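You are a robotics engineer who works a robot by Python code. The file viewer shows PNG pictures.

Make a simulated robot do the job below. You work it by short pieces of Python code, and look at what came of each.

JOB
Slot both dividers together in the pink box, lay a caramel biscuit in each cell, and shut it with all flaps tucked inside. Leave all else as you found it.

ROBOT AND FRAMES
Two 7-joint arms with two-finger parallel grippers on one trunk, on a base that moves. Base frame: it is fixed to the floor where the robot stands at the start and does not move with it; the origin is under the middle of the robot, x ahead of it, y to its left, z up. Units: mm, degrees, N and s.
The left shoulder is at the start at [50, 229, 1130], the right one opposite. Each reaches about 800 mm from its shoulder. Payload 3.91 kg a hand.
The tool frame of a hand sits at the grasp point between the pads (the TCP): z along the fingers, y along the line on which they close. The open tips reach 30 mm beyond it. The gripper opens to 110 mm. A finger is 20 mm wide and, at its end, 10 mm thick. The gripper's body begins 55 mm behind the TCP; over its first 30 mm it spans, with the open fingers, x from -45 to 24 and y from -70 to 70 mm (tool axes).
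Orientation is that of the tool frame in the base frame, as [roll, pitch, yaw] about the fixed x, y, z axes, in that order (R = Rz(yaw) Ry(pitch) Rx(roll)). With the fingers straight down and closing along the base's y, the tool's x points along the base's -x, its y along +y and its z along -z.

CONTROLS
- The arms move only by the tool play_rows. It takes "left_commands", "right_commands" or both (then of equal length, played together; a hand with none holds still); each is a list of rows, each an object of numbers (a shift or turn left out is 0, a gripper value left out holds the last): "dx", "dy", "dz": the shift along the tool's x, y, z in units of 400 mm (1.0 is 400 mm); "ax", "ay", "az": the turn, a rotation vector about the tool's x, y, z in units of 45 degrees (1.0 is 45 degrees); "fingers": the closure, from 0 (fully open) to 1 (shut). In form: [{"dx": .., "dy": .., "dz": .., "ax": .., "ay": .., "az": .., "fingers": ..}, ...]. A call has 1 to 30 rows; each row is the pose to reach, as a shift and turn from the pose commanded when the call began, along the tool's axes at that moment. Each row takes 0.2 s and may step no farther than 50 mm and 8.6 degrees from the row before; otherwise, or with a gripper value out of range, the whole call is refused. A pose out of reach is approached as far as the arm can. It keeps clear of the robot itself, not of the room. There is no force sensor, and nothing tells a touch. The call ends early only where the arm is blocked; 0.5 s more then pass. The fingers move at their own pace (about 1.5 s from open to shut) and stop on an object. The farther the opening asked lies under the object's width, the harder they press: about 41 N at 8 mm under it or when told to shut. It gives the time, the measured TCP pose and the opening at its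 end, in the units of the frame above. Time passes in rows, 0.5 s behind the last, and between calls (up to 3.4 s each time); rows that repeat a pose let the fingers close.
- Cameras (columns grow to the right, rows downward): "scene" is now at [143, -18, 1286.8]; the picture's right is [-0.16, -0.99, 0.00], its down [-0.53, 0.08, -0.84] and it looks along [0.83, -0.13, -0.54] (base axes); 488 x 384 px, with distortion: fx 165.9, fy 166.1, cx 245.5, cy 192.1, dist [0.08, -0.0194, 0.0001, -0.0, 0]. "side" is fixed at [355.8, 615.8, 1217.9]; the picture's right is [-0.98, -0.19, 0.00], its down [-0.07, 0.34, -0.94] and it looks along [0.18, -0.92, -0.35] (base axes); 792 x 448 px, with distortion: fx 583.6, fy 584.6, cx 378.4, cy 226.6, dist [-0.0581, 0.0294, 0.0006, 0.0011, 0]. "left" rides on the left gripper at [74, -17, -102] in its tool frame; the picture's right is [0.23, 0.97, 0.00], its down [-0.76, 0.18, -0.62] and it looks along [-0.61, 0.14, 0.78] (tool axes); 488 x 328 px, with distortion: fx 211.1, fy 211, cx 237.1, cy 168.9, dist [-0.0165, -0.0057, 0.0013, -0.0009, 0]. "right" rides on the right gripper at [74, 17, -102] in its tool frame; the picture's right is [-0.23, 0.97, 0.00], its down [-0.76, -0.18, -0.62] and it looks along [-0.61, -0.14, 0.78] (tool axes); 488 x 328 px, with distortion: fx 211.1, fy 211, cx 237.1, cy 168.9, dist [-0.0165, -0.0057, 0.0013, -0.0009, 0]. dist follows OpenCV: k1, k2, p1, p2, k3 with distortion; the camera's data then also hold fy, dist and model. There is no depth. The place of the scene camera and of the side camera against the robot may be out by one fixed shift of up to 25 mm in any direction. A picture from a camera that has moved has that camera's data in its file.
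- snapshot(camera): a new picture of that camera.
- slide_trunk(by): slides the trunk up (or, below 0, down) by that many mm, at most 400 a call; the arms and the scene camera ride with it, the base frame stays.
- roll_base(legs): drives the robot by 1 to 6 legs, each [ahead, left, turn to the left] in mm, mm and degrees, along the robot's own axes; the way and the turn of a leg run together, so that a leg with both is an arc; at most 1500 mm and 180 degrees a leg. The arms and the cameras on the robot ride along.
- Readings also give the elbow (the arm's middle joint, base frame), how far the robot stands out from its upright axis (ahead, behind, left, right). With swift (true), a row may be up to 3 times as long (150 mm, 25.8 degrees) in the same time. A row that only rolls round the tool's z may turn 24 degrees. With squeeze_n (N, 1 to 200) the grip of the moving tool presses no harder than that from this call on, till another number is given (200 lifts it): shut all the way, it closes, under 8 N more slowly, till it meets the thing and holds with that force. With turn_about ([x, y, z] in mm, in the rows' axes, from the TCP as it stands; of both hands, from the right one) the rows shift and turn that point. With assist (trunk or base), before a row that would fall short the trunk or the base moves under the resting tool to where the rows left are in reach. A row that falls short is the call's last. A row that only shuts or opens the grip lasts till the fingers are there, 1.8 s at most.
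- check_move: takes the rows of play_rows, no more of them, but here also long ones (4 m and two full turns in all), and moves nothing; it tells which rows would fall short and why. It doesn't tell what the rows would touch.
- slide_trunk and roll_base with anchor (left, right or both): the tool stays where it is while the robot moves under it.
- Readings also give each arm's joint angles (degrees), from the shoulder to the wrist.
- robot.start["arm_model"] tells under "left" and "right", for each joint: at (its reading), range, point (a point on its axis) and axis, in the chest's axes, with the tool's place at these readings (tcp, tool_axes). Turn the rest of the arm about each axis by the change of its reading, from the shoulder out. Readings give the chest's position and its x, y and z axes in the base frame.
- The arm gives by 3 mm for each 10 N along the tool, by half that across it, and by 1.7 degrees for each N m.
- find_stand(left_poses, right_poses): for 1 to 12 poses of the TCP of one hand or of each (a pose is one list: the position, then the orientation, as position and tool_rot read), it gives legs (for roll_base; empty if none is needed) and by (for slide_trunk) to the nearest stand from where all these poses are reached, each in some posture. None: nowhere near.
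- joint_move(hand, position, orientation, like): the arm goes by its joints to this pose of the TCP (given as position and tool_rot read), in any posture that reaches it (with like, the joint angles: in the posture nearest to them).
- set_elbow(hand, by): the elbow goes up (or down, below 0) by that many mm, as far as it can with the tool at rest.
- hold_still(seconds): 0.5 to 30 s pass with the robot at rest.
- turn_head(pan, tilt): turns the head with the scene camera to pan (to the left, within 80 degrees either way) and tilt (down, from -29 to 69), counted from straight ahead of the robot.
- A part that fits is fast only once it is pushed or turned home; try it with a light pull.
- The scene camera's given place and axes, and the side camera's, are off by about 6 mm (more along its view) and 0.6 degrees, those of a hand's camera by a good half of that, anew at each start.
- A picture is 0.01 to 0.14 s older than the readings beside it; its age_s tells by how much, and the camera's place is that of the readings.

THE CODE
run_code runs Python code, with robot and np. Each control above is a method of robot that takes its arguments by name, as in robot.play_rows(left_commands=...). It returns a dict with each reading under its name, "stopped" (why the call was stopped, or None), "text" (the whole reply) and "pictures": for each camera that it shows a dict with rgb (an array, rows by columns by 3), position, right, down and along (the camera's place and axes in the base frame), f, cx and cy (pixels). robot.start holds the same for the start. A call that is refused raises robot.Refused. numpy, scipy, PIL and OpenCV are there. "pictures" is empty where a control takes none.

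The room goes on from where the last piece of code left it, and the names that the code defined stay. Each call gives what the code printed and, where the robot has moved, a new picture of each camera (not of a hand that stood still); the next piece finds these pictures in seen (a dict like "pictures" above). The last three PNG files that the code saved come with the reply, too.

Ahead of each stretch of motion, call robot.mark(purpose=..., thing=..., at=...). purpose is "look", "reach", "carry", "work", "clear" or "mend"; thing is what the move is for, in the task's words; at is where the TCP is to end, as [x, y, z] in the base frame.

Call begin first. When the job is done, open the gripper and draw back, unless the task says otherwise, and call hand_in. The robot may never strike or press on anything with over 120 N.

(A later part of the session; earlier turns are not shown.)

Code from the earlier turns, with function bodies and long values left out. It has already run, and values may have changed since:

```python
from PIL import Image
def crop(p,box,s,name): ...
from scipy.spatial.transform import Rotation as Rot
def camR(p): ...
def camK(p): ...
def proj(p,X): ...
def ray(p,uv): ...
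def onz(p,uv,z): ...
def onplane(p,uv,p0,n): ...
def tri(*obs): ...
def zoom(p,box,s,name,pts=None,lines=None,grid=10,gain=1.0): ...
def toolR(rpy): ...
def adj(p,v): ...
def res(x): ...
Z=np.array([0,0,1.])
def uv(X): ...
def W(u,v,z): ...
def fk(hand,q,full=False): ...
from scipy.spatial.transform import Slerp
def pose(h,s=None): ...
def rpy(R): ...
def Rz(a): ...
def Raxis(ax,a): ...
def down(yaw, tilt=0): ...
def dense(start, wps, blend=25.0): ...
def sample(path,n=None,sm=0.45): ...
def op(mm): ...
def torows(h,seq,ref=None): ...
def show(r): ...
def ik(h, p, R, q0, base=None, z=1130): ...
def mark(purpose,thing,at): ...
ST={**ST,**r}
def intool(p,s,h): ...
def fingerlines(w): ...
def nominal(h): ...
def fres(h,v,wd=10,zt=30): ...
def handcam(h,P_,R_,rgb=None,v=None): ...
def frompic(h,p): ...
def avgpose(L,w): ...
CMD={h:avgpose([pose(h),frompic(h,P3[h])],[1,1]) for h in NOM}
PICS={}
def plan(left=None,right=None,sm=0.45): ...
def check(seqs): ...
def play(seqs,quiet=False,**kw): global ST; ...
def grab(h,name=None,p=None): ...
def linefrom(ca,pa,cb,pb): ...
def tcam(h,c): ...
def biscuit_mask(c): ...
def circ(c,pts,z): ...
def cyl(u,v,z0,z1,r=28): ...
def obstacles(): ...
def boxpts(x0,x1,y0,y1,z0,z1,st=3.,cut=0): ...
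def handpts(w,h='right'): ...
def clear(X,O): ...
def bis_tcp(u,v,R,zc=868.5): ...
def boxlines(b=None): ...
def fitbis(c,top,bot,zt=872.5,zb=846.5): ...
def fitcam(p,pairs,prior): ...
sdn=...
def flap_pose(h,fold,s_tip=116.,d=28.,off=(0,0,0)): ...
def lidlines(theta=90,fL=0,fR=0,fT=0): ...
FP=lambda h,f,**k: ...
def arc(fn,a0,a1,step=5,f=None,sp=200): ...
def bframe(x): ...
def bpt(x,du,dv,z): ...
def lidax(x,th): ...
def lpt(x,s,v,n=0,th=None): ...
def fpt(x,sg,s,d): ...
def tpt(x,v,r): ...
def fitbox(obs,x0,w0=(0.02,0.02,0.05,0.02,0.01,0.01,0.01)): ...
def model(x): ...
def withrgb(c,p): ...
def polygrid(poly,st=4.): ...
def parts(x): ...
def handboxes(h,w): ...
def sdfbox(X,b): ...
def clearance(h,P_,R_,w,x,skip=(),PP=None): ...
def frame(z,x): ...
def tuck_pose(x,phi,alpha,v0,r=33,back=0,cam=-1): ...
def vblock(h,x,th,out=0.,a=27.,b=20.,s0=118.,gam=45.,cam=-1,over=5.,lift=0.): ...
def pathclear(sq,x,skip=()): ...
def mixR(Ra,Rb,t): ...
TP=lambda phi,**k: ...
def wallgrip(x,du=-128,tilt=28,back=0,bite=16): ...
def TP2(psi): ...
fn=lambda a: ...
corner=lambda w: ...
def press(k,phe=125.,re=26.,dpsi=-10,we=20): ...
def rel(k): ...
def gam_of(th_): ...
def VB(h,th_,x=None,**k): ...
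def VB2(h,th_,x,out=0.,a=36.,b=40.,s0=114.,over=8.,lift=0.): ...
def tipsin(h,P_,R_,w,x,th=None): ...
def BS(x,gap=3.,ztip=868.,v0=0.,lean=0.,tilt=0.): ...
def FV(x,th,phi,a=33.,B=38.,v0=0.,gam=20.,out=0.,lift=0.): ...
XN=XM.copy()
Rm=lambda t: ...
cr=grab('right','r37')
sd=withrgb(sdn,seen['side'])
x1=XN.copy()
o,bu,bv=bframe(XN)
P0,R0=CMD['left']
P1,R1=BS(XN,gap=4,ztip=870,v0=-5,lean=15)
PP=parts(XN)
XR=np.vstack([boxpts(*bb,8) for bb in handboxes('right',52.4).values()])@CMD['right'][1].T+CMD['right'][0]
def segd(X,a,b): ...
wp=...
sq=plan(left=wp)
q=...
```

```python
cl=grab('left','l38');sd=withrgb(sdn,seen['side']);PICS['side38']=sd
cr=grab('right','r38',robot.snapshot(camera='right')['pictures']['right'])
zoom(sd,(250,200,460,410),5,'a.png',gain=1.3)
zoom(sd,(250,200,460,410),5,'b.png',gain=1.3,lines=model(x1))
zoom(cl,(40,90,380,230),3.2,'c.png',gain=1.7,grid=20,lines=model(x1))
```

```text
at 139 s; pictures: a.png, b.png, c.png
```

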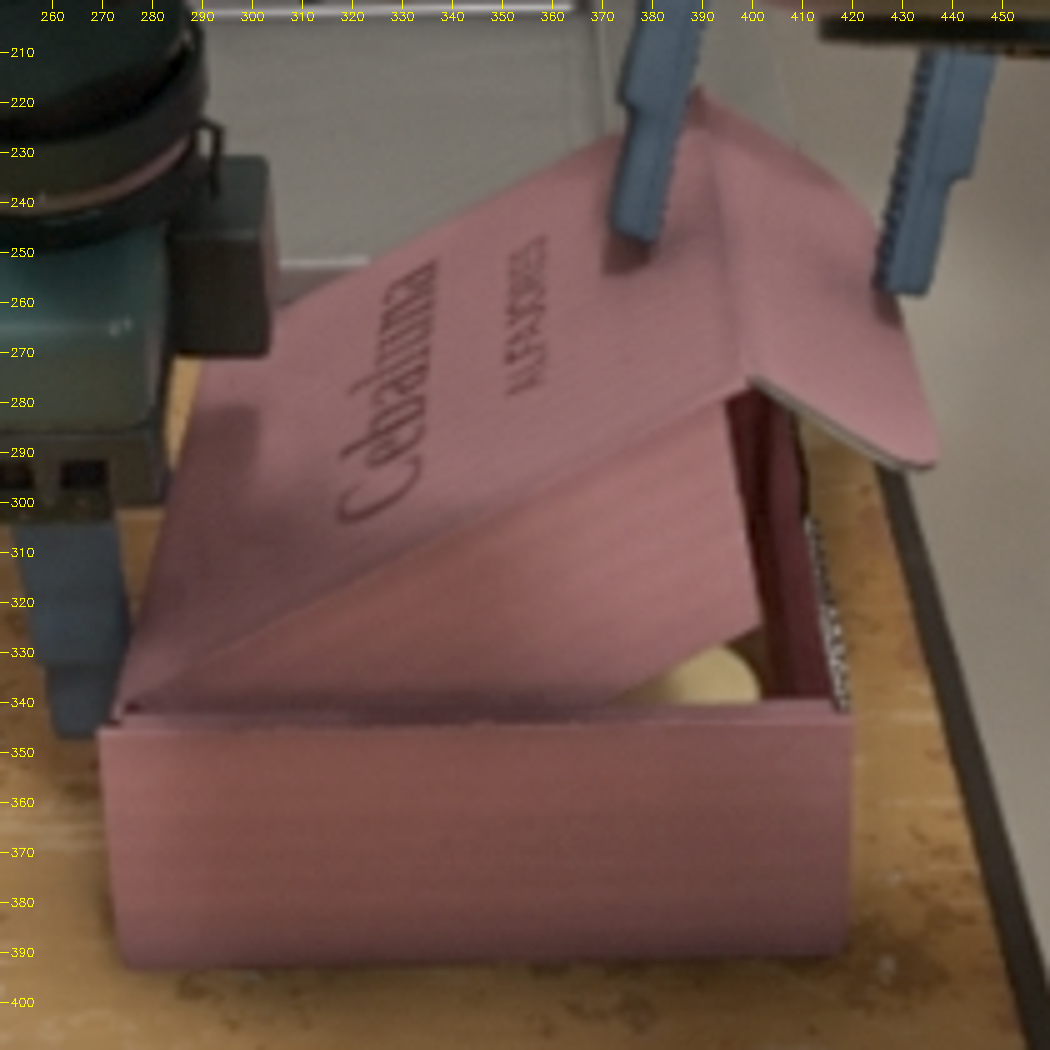

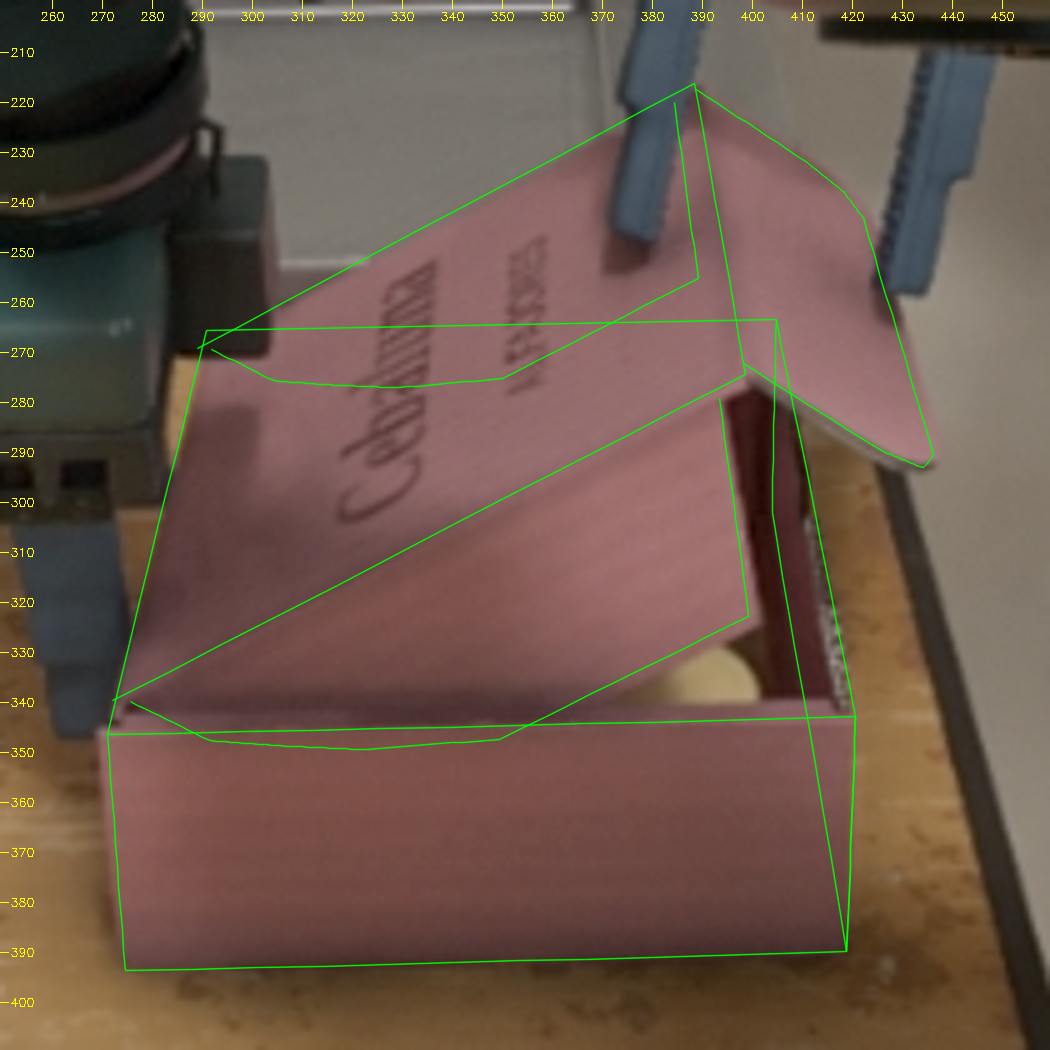

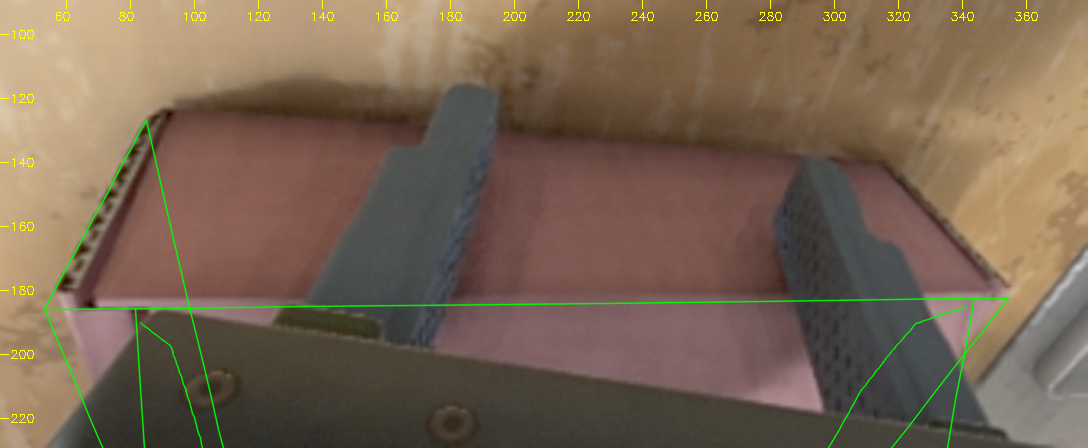

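```python
XO=XN.copy();XO[0]=579;XO[3]=27.5
P1,R1,w=FV(XO,27.3,108,v0=-5)
sq=plan(right=[(P1,R1,None,30)])
x2=XO.copy();x2[6]=106
print(uv(CMD['right'][0]),uv(P1),clearance('right',P1,R1,52.4,x2))
print(check(sq))
mark('work','front tuck flap of the pink box',P1)
r=play(sq)
```

```text
[[ 427.7 -111.1  988.8]] [[ 457.  -111.2  971.6]] {'lid': (0.7, 'tip+1'), 'flapL': (71.8, 'tip+1'), 'flapR': (48.3, 'motor'), 'tuck': (0.0, 'tip-1'), 'walls': (32.1, 'tip-1'), 'table': 91.2}
every row is in reach
t 141.3 stopped None rows 8
  right cmd [ 457.  -111.2  971.6] err [-0.8  0.8 -1. ] [0.1, 0.14, 0.16] open 51.7 q [71.0, 35.3, -68.1, 125.9, -109.5, 86.1, -7.3] elbow [ 376.9 -463.8 1056.2] out [619.0, 295.0, 327.0, 460.0]
at 141 s; pictures: scene, right, side
```

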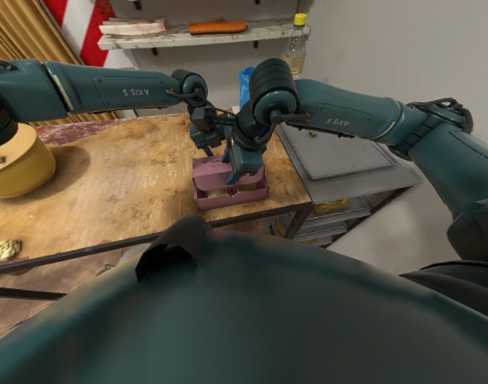

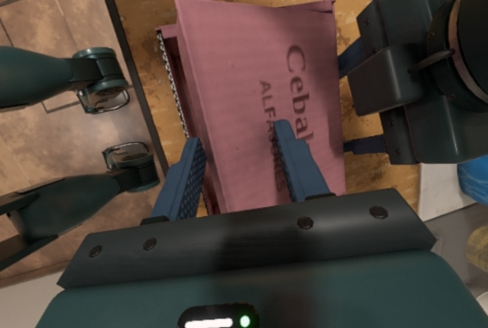

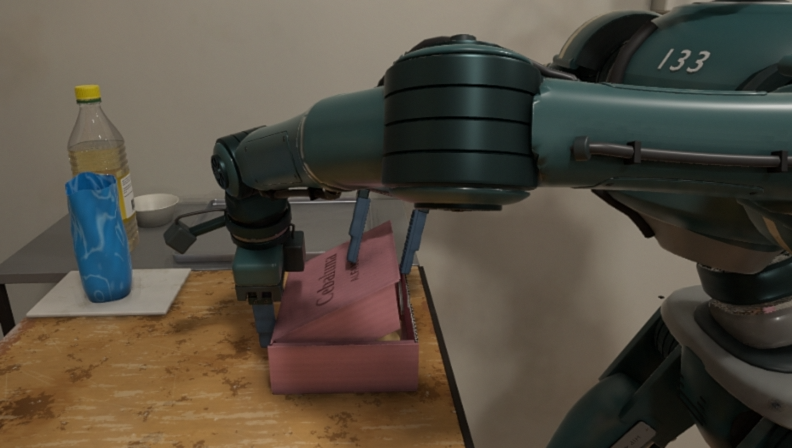

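```python
cr=grab('right','r39');sd=withrgb(sdn,seen['side']);PICS['side39']=sd
x2=XO.copy();x2[6]=105;x2[3]=27
zoom(sd,(340,210,440,360),7,'a.png',gain=1.5)
zoom(sd,(250,200,460,410),5,'b.png',gain=1.3,lines=model(x2))
zoom(cr,(130,0,290,220),4.6,'c.png',gain=1.5,grid=10,lines=model(x2))
```

```text
at 141 s; pictures: a.png, b.png, c.png
```

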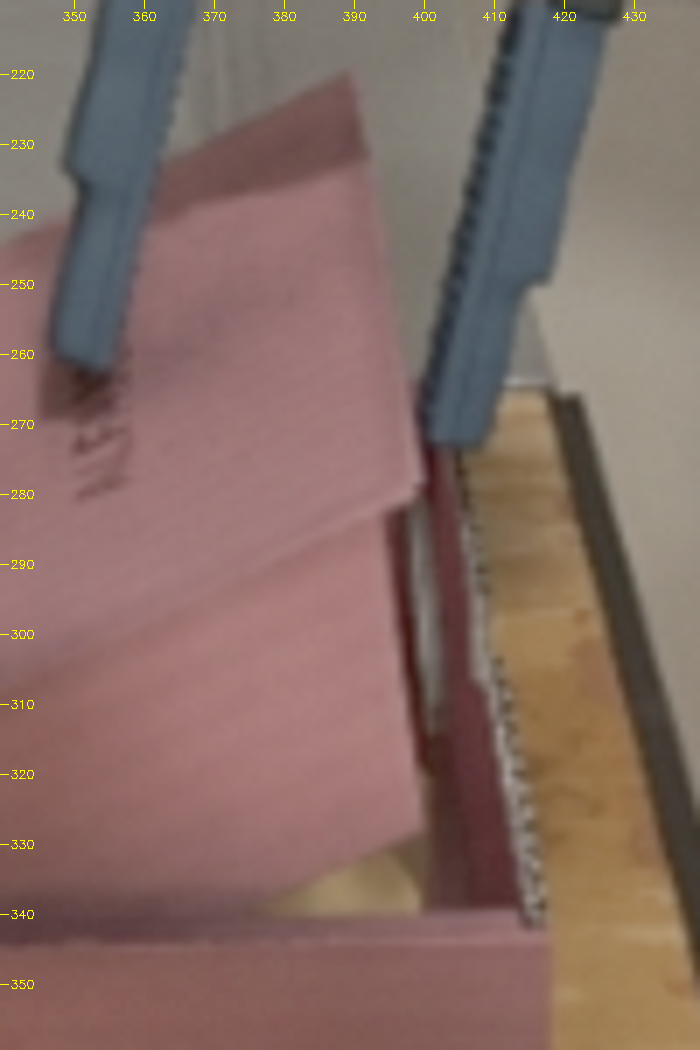

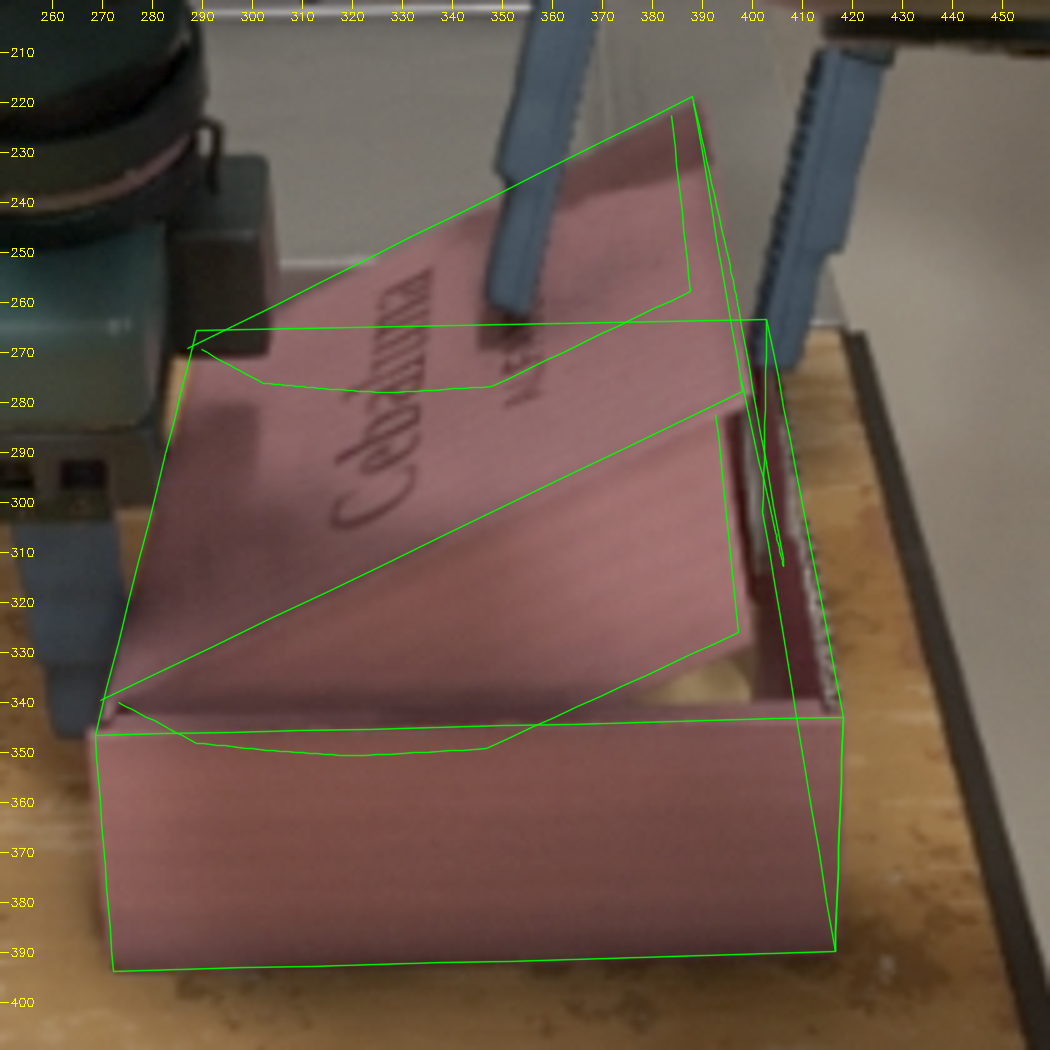

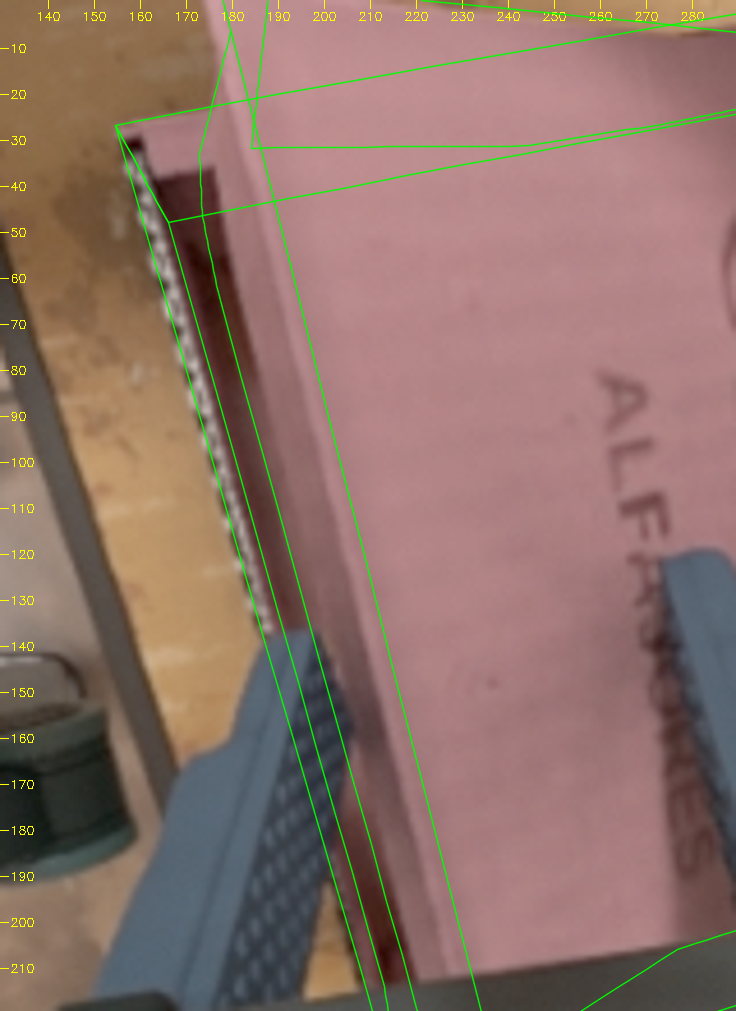

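```python
wp=[(*FV(XO,t,ph,v0=-5)[:2],None,35) for t,ph in[(24,107),(21,106),(18.3,105)]]
sq=plan(right=wp)
x2[3]=17.8;x2[6]=106
print(clearance('right',sq['right'][-1][0],sq['right'][-1][1],51.7,x2))
print(check(sq))
mark('work','lid and front tuck flap of the pink box',sq['right'][-1][0])
r=play(sq)
```

```text
{'lid': (1.6, 'tip+1'), 'flapL': (71.9, 'tip+1'), 'flapR': (50.7, 'motor'), 'tuck': (0.9, 'tip-1'), 'walls': (9.6, 'tip-1'), 'table': 68.3}
every row is in reach
t 143.0 stopped None rows 6
  right cmd [ 445.5 -111.2  952.2] err [0.9 1.9 0.2] [0.22, -0.19, 0.1] open 52.3 q [68.0, 36.9, -72.6, 133.2, -124.2, 84.1, -3.5] elbow [ 367.9 -468.2 1044.9] out [619.0, 295.0, 328.0, 465.0]
at 143 s; pictures: scene, right, side
```

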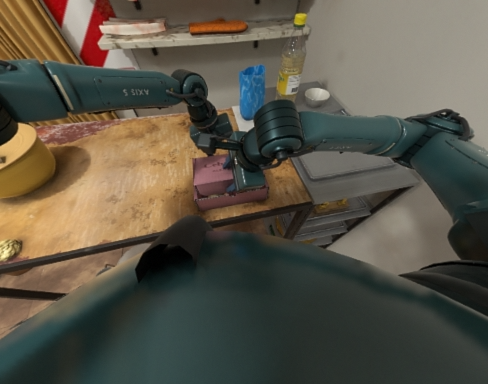

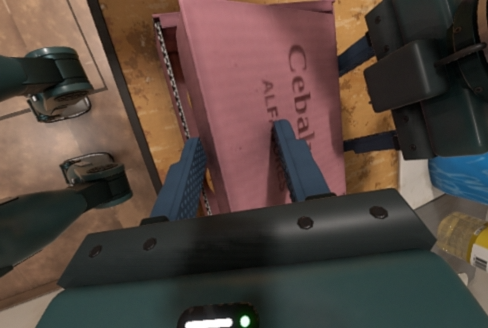

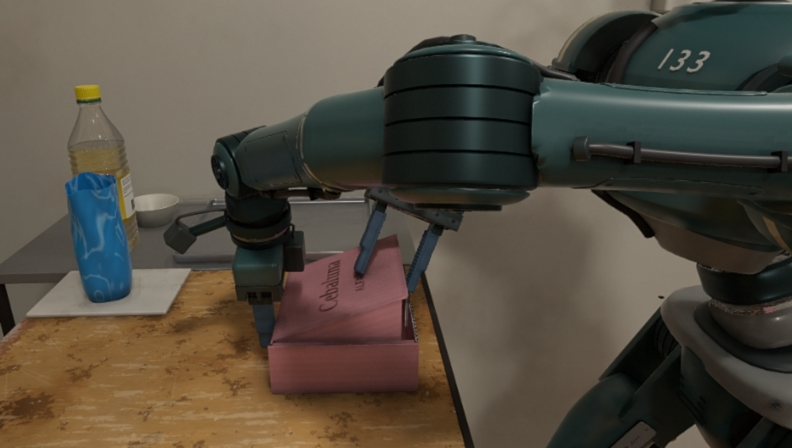

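```python
cr=grab('right','r40');sd=withrgb(sdn,seen['side']);PICS['side40']=sd
x2=XO.copy();x2[6]=106;x2[3]=17.5
zoom(sd,(345,220,445,365),7,'a.png',gain=1.5)
zoom(sd,(250,200,460,410),5,'b.png',gain=1.3,lines=model(x2))
zoom(cr,(130,0,290,220),4.6,'c.png',gain=1.5,grid=10)
```

```text
at 143 s; pictures: a.png, b.png, c.png
```

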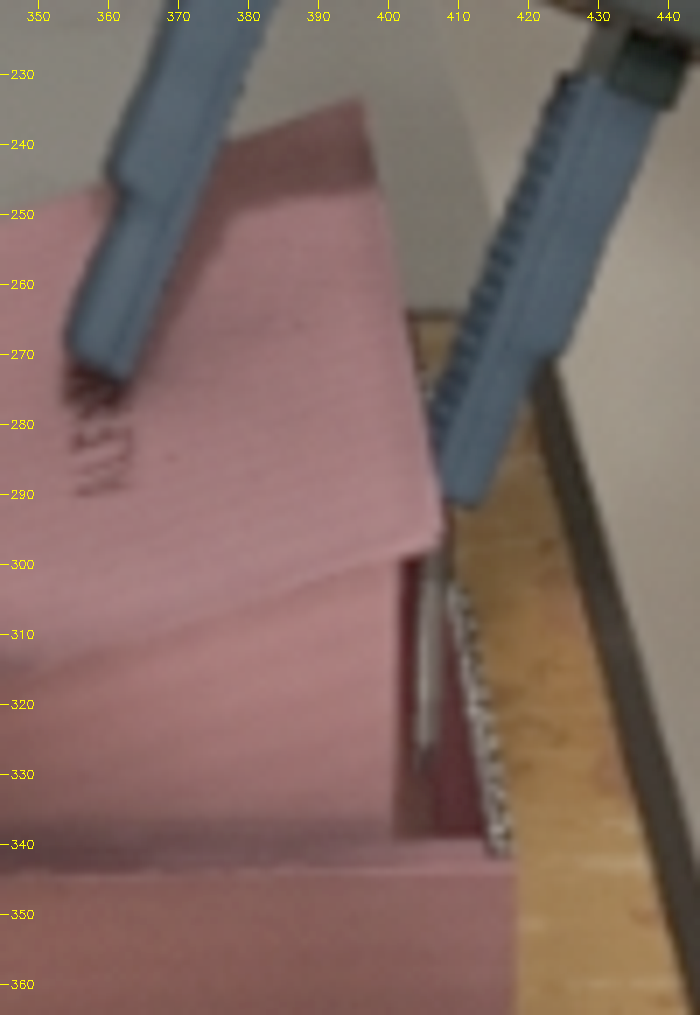

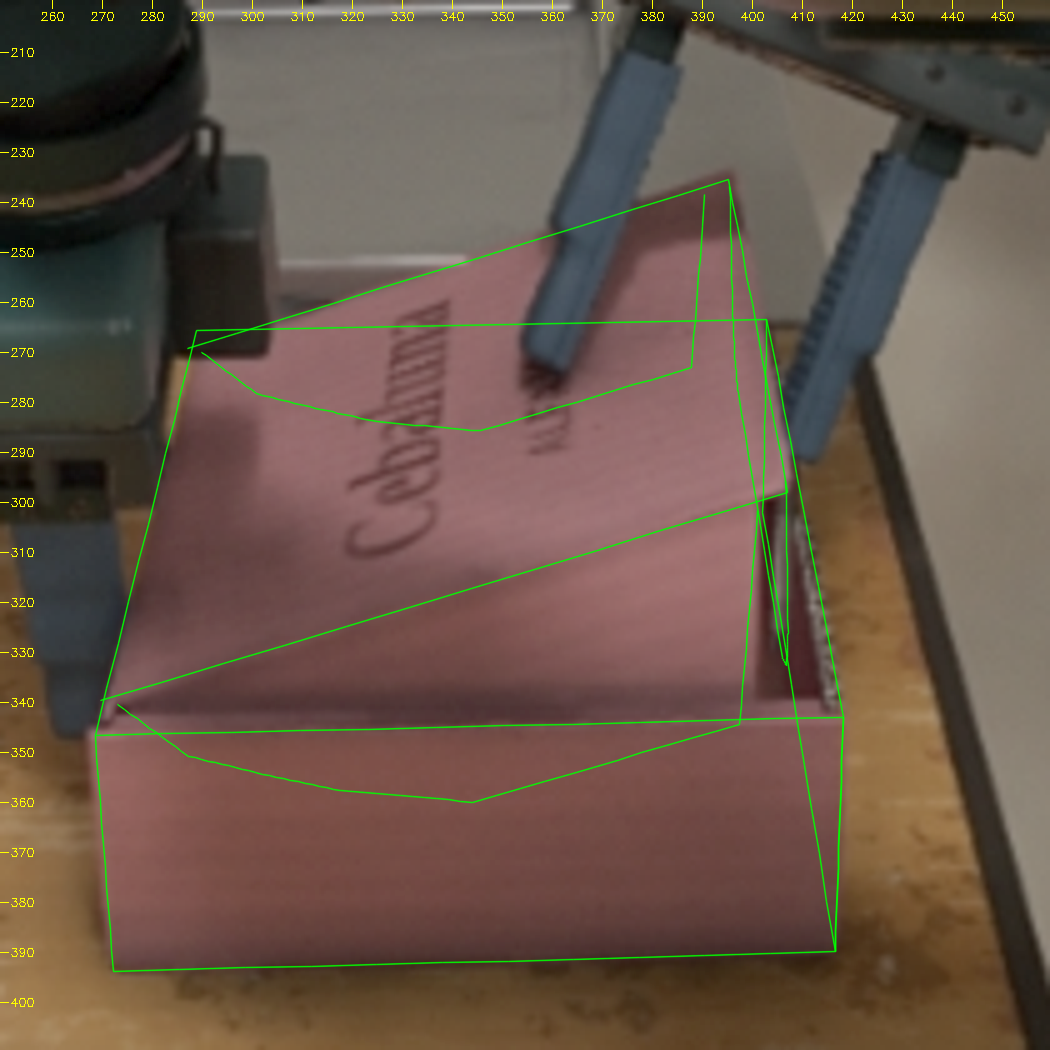

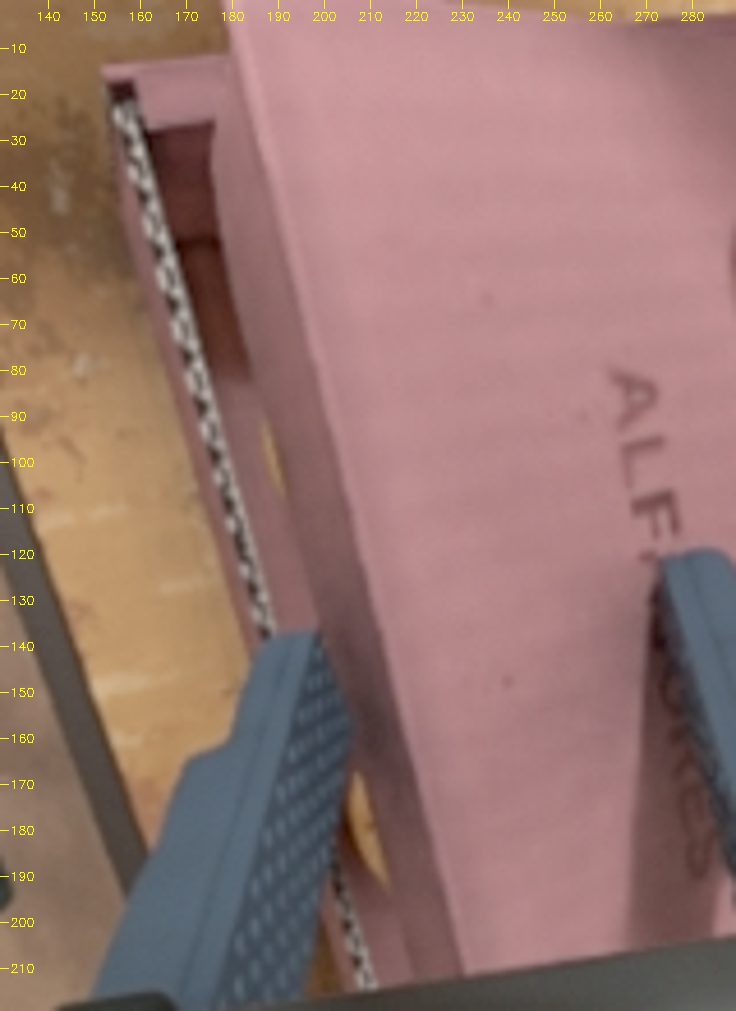

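```python
o,bu,bv=bframe(XO)
P0,R0=CMD['right'];w=52.0
cands=[(g,xx) for g in(-1,1) for xx in(-10,10)]
for g,xx in cands:
    X=P0+R0@[xx,g*w/2,30]-o;print(g,xx,np.round([X@bu,X@bv,X[2]+900],1))
cl_=np.array([-10,w/2,30.])
C0=P0+R0@cl_
def LP(du,z,up=0.):
    R_=Rot.from_rotvec(bv*np.radians(up)).as_matrix()@R0
    C=C0+(du-(C0-o)@bu)*bu;C[2]=z
    return C-R_@cl_,R_
d0=(C0-o)@bu;z0=C0[2];print(d0,z0,uv(R0[:,2]*100),uv(LP(d0,z0,8)[1][:,2]*100))
wp=[(*LP(d0-4,z0-2),None,25),(*LP(d0-16,z0-3,2),None,35),(*LP(-118,916,6),None,35),(*LP(-119,899.5,8),None,25)]
sq=plan(right=wp)
q=np.array(ST['right_joint angles'],float)
for P_,R_,f in sq['right']:
    C=P_+R_@cl_-o;th_=np.degrees(np.arctan2(C[2]-1.6,-C@bu));x=XO.copy();x[3]=th_;x[6]=90+0.58*th_
    c=clearance('right',P_,R_,w,x);q,e,pts=ik('right',P_,R_,q,z=1128)
    print(round(th_,1),uv(P_)[0],{k:(v if k=='table' else v[0]) for k,v in c.items() if k in('lid','tuck','table','walls')},np.round(q),round(e,1),uv(pts[5])[0])
print(check(sq))
```

```text
-1 -10 [-144.3   -5.   912.8]
-1 10 [-147.1   13.8  919. ]
1 -10 [-96.8  -5.  933.9]
1 10 [-99.6  13.8 940.2]
-96.83437743936186 933.9256326300768 [[ 38.4  34.  -85.8]] [[ 26.1  34.1 -90.3]]
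18.0 [ 444.5 -111.2  951.7] {'lid': 0.4, 'tuck': -1.0, 'walls': 9.4, 'table': 67.7} [  69.   37.  -72.  134. -123.   85.   -3.] 0.0 [ 371.6 -175.8 1114.8]
16.9 [ 441.1 -111.1  951. ] {'lid': 0.8, 'tuck': 2.1, 'walls': 10.3, 'table': 67.0} [  69.   37.  -72.  134. -123.   85.   -3.] 0.0 [ 369.1 -175.7 1114.5]
15.4 [ 435.5 -111.1  950.1] {'lid': 0.5, 'tuck': 7.6, 'walls': 12.1, 'table': 66.5} [  69.   37.  -72.  135. -122.   86.   -2.] 0.0 [ 365.9 -175.7 1114.7]
13.0 [ 430.7 -111.1  947.6] {'lid': 0.5, 'tuck': 12.8, 'walls': 13.4, 'table': 64.5} [  68.   37.  -72.  135. -121.   86.   -1.] 0.0 [ 365.5 -175.7 1113.9]
9.7 [ 427.9 -111.1  942.5] {'lid': 1.2, 'tuck': 16.1, 'walls': 14.2, 'table': 60.2} [  68.   37.  -72.  134. -120.   86.   -2.] 0.0 [ 368.  -175.7 1110.8]
6.4 [ 426.8 -111.1  936.7] {'lid': 0.9, 'tuck': 17.6, 'walls': 15.1, 'table': 55.0} [  67.   37.  -72.  134. -119.   85.   -2.] 0.0 [ 371.2 -175.8 1106.5]
3.6 [ 426.4 -111.1  931.6] {'lid': 0.8, 'tuck': 18.4, 'walls': 16.5, 'table': 50.3} [  66.   37.  -72.  133. -119.   85.   -2.] 0.0 [ 373.4 -175.8 1102.2]
1.2 [ 426.3 -111.1  926.9] {'lid': 0.9, 'tuck': 18.9, 'walls': 17.0, 'table': 45.9} [  66.   37.  -73.  133. -119.   84.   -3.] 0.0 [ 375.1 -175.8 1098.1]
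-0.4 [ 426.3 -111.1  923.8] {'lid': 0.8, 'tuck': 19.3, 'walls': 16.8, 'table': 43.0} [  66.   37.  -73.  132. -119.   84.   -3.] 0.0 [ 376.3 -175.8 1095.4]
-1.0 [ 426.3 -111.1  922.7] {'lid': 0.8, 'tuck': 19.5, 'walls': 16.9, 'table': 41.9} [  66.   37.  -73.  132. -119.   84.   -3.] 0.0 [ 376.7 -175.8 1094.3]
every row is in reach
at 143 s; pictures: scene, side
```

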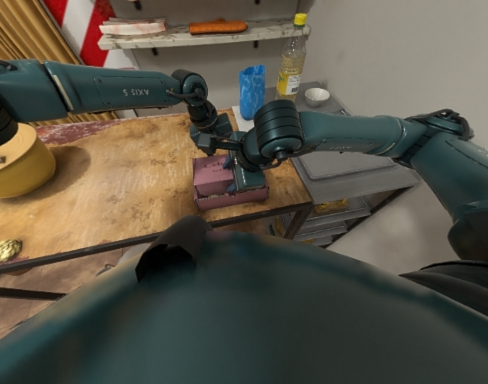

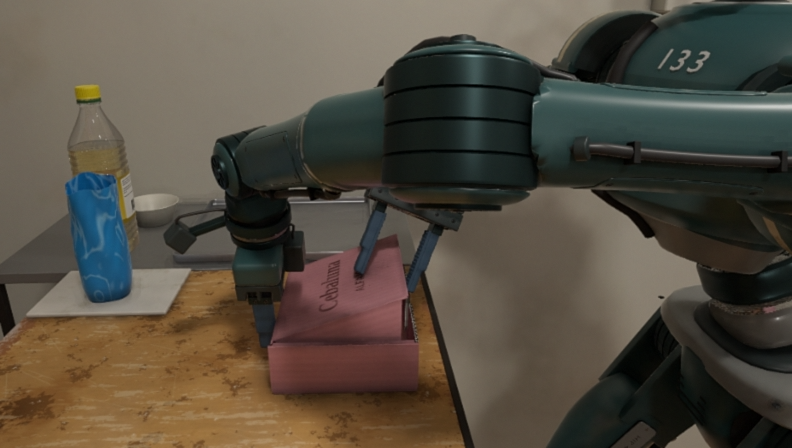

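```python
for px in[(186.5,93),(189,103),(205.5,172),(208,184)]:
    for z in(850,860,872):
        X=onz(cr,px,z) ;X=np.array(X).reshape(-1)[:3]-o;print(px,z,np.round([X@bu,X@bv],1))
for px in[(170,70),(186,128),(207,205)]:
    X=np.array(onz(cr,px,899.5)).reshape(-1)[:3]-o;print('wall inner top',px,np.round([X@bu,X@bv],1))
```

```text
(186.5, 93) 850 [-137.5   49.6]
(186.5, 93) 860 [-138.8   48.8]
(186.5, 93) 872 [-140.4   47.8]
(189, 103) 850 [-137.7   40.1]
(189, 103) 860 [-139.1   39.7]
(189, 103) 872 [-140.6   39.3]
(205.5, 172) 850 [-140.4  -32.3]
(205.5, 172) 860 [-141.6  -29.4]
(205.5, 172) 872 [-143.1  -25.9]
(208, 184) 850 [-141.4  -46.2]
(208, 184) 860 [-142.5  -42.7]
(208, 184) 872 [-143.9  -38.5]
wall inner top (170, 70) [-151.1   63. ]
wall inner top (186, 128) [-151.6   20.7]
wall inner top (207, 205) [-152.8  -46.8]
at 143 s; pictures: none, as the robot has not moved
```

```python
mark('work','lid of the pink box',sq['right'][-1][0])
r=play(sq)
```

```text
t 145.2 stopped None rows 10
  right cmd [ 426.3 -111.1  922.7] err [1.6 1.4 0.6] [-0.34, -0.61, -0.33] open 51.8 q [64.8, 36.8, -73.6, 132.2, -120.7, 83.8, -2.5] elbow [ 361.  -464.2 1029.5] out [619.0, 295.0, 328.0, 464.0]
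at 146 s; pictures: scene, right, side
```

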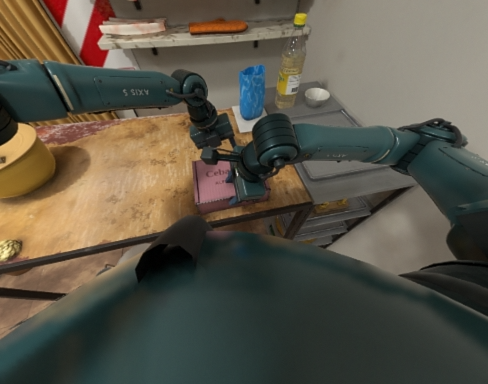

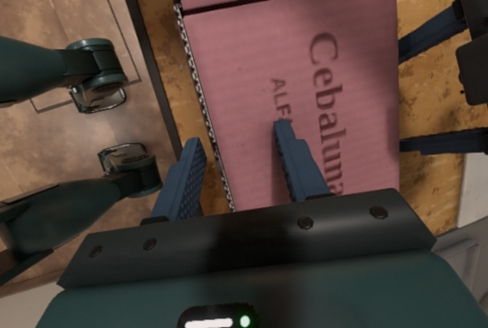

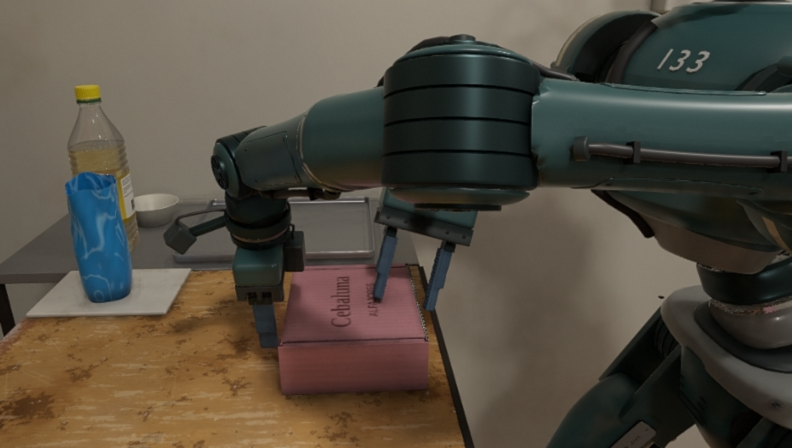

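```python
cr=grab('right','r41');sd=withrgb(sdn,seen['side']);PICS['side41']=sd
x3=XO.copy();x3[6]=90;x3[3]=0;x3[0]=568.5
zoom(sd,(260,240,460,410),5.4,'a.png',gain=1.4)
zoom(sd,(260,240,460,410),5.4,'b.png',gain=1.3,lines=model(x3))
zoom(cr,(160,0,410,220),4.4,'c.png',gain=1.5,grid=10)
```

```text
at 146 s; pictures: a.png, b.png, c.png
```

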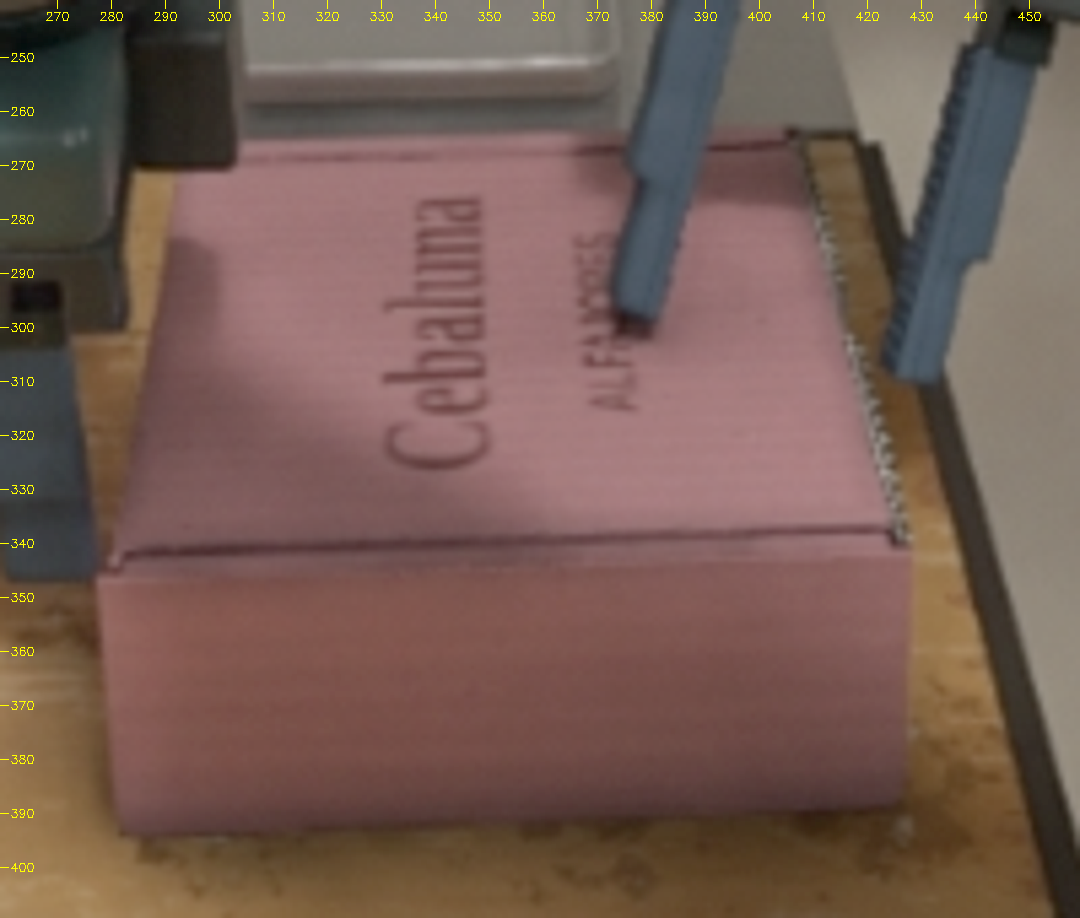

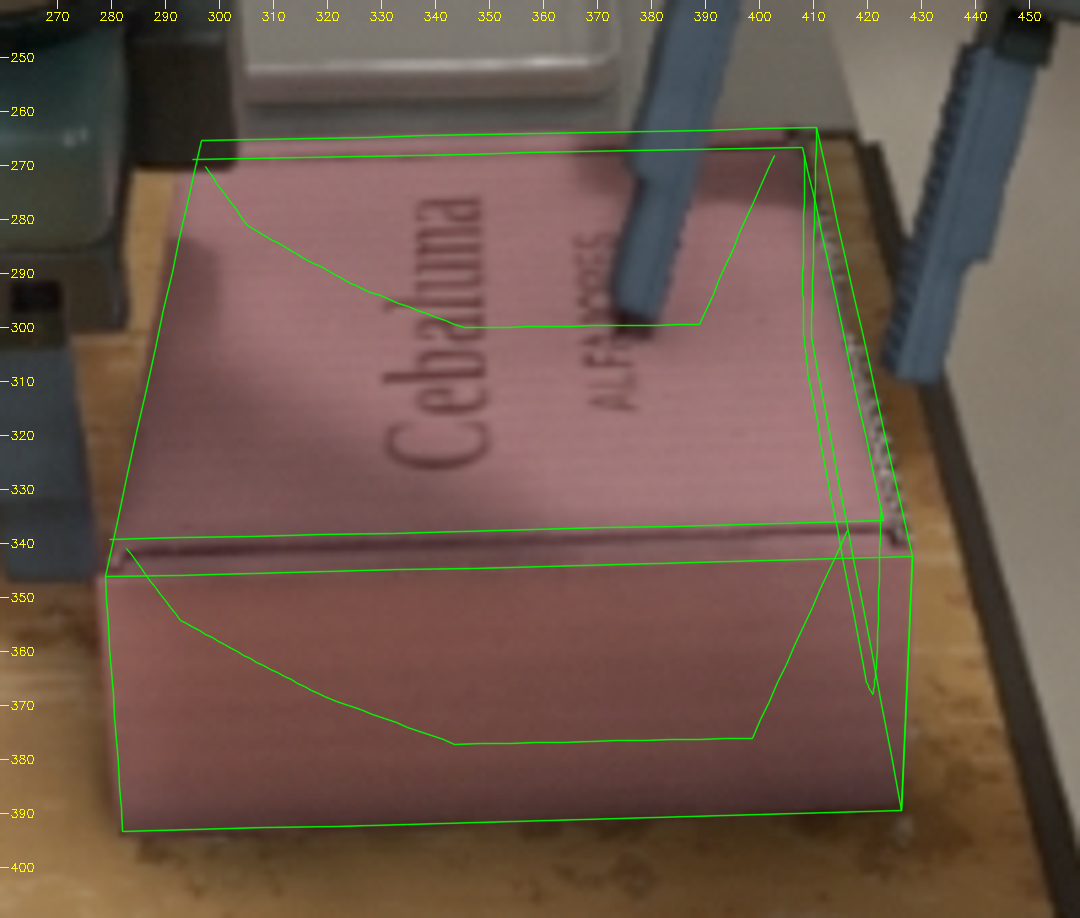

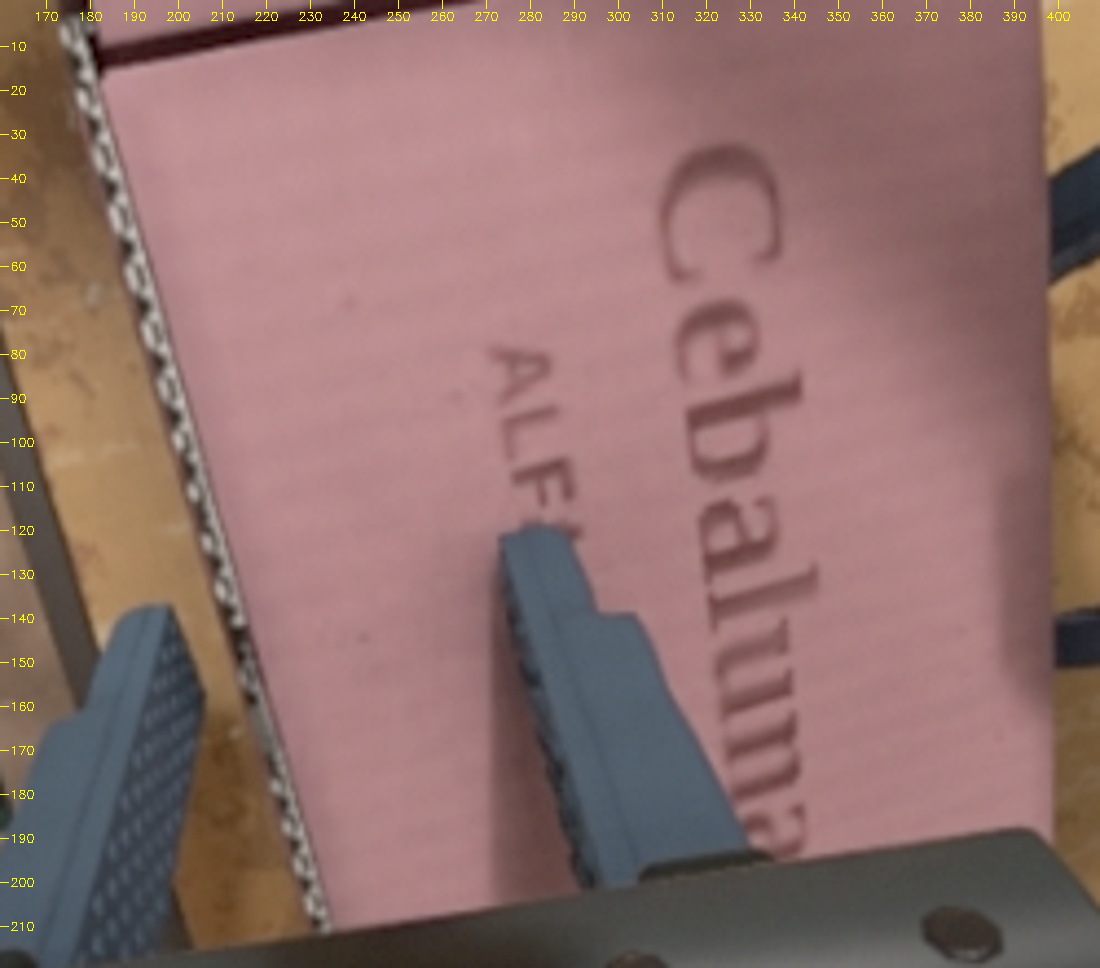

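```python
PR,RR=CMD['right'];PL,RL=CMD['left']
wpR=[(PR+12*Z,RR,None,50),(PR+W(5,-25,60),RR,op(75),130),(PR+W(25,-125,115),RR,0.,200)]
wpL=[(PL+W(3,0,20),RL,None,80),(PL+W(3,12,80),RL,op(85),160),(PL+W(-35,150,135),RL,0.,220)]
sq=plan(left=wpL,right=wpR)
x3[0]=571;x3[2]=1
pathclear({h:s[1:] for h,s in sq.items()},x3)
t=check(sq);print(t)
if 'every row is in reach' in t:
    mark('clear','shut pink box',sq['right'][-1][0])
    r=play(sq)
```

```text
left min clearance (9.2, 0, 'lid', (9.2, 'tip+1'))
right min clearance (7.6, 0, 'lid', (7.6, 'tip+1'))
hands apart (np.float64(82.7), 0)
every row is in reach
t 147.8 stopped None rows 9
  left cmd [ 556.    46.7 1034. ] err [0.7 0.8 0.4] [-0.2, -0.1, -0.2] open 108.4 q [113.4, 36.0, -106.6, 93.2, -62.1, 74.6, 51.8] elbow [ 364.6  325.8 1227.3] out [585.0, 295.0, 465.0, 558.0]
  right cmd [ 451.3 -236.1 1037.7] err [ 2.7 -0.1 -0.2] [0.13, -0.19, -0.1] open 110.1 q [75.9, 60.5, -56.2, 130.9, -88.5, 86.1, -23.4] elbow [ 288.7 -559.1 1100.1] out [585.0, 295.0, 465.0, 558.0]
at 148 s; pictures: scene, right, left, side
```

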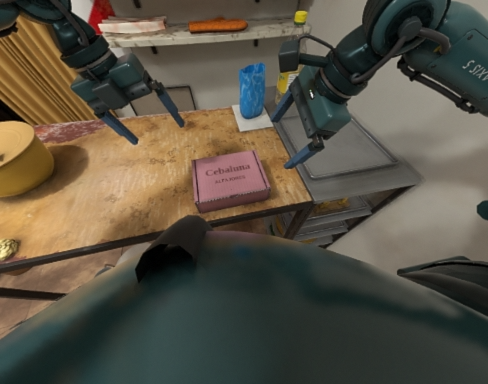

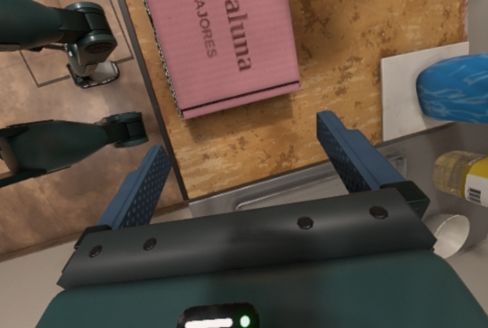

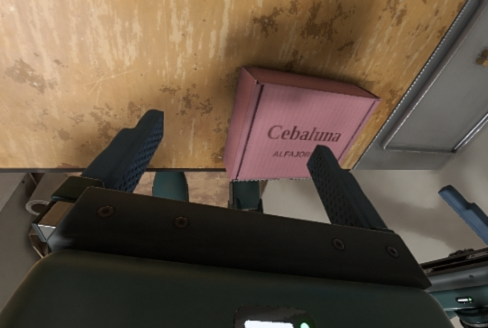

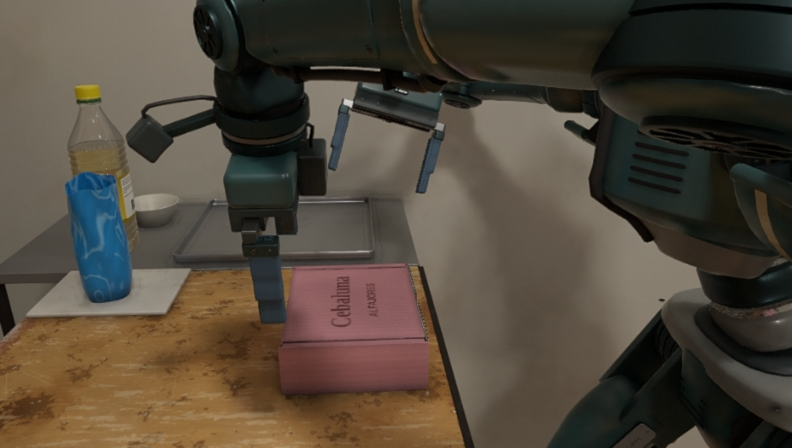

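```python
s0=withrgb(sdn,seen['side']);cr=grab('right','r42');cl=grab('left','l42')
robot.hold_still(seconds=3)
s1=withrgb(sdn,robot.snapshot(camera='side')['pictures']['side'])
ims=[]
for s in(PICS['side41'],s0,s1):
    zoom(s,(385,315,440,360),8,'t.png',gain=1.4);ims.append(np.array(Image.open('t.png')))
zoom(s1,(270,255,435,400),8,'t.png',gain=1.4);big=np.array(Image.open('t.png'))
Image.fromarray(np.vstack([np.hstack(ims),big])).save('a.png')
Image.fromarray(np.vstack([robot.start['pictures']['side']['rgb'],s1['rgb']])).save('b.png')
zoom(cr,(130,0,320,130),5.5,'c.png',gain=1.3)
```

```text
at 151 s; pictures: scene, side, a.png, b.png, c.png
```

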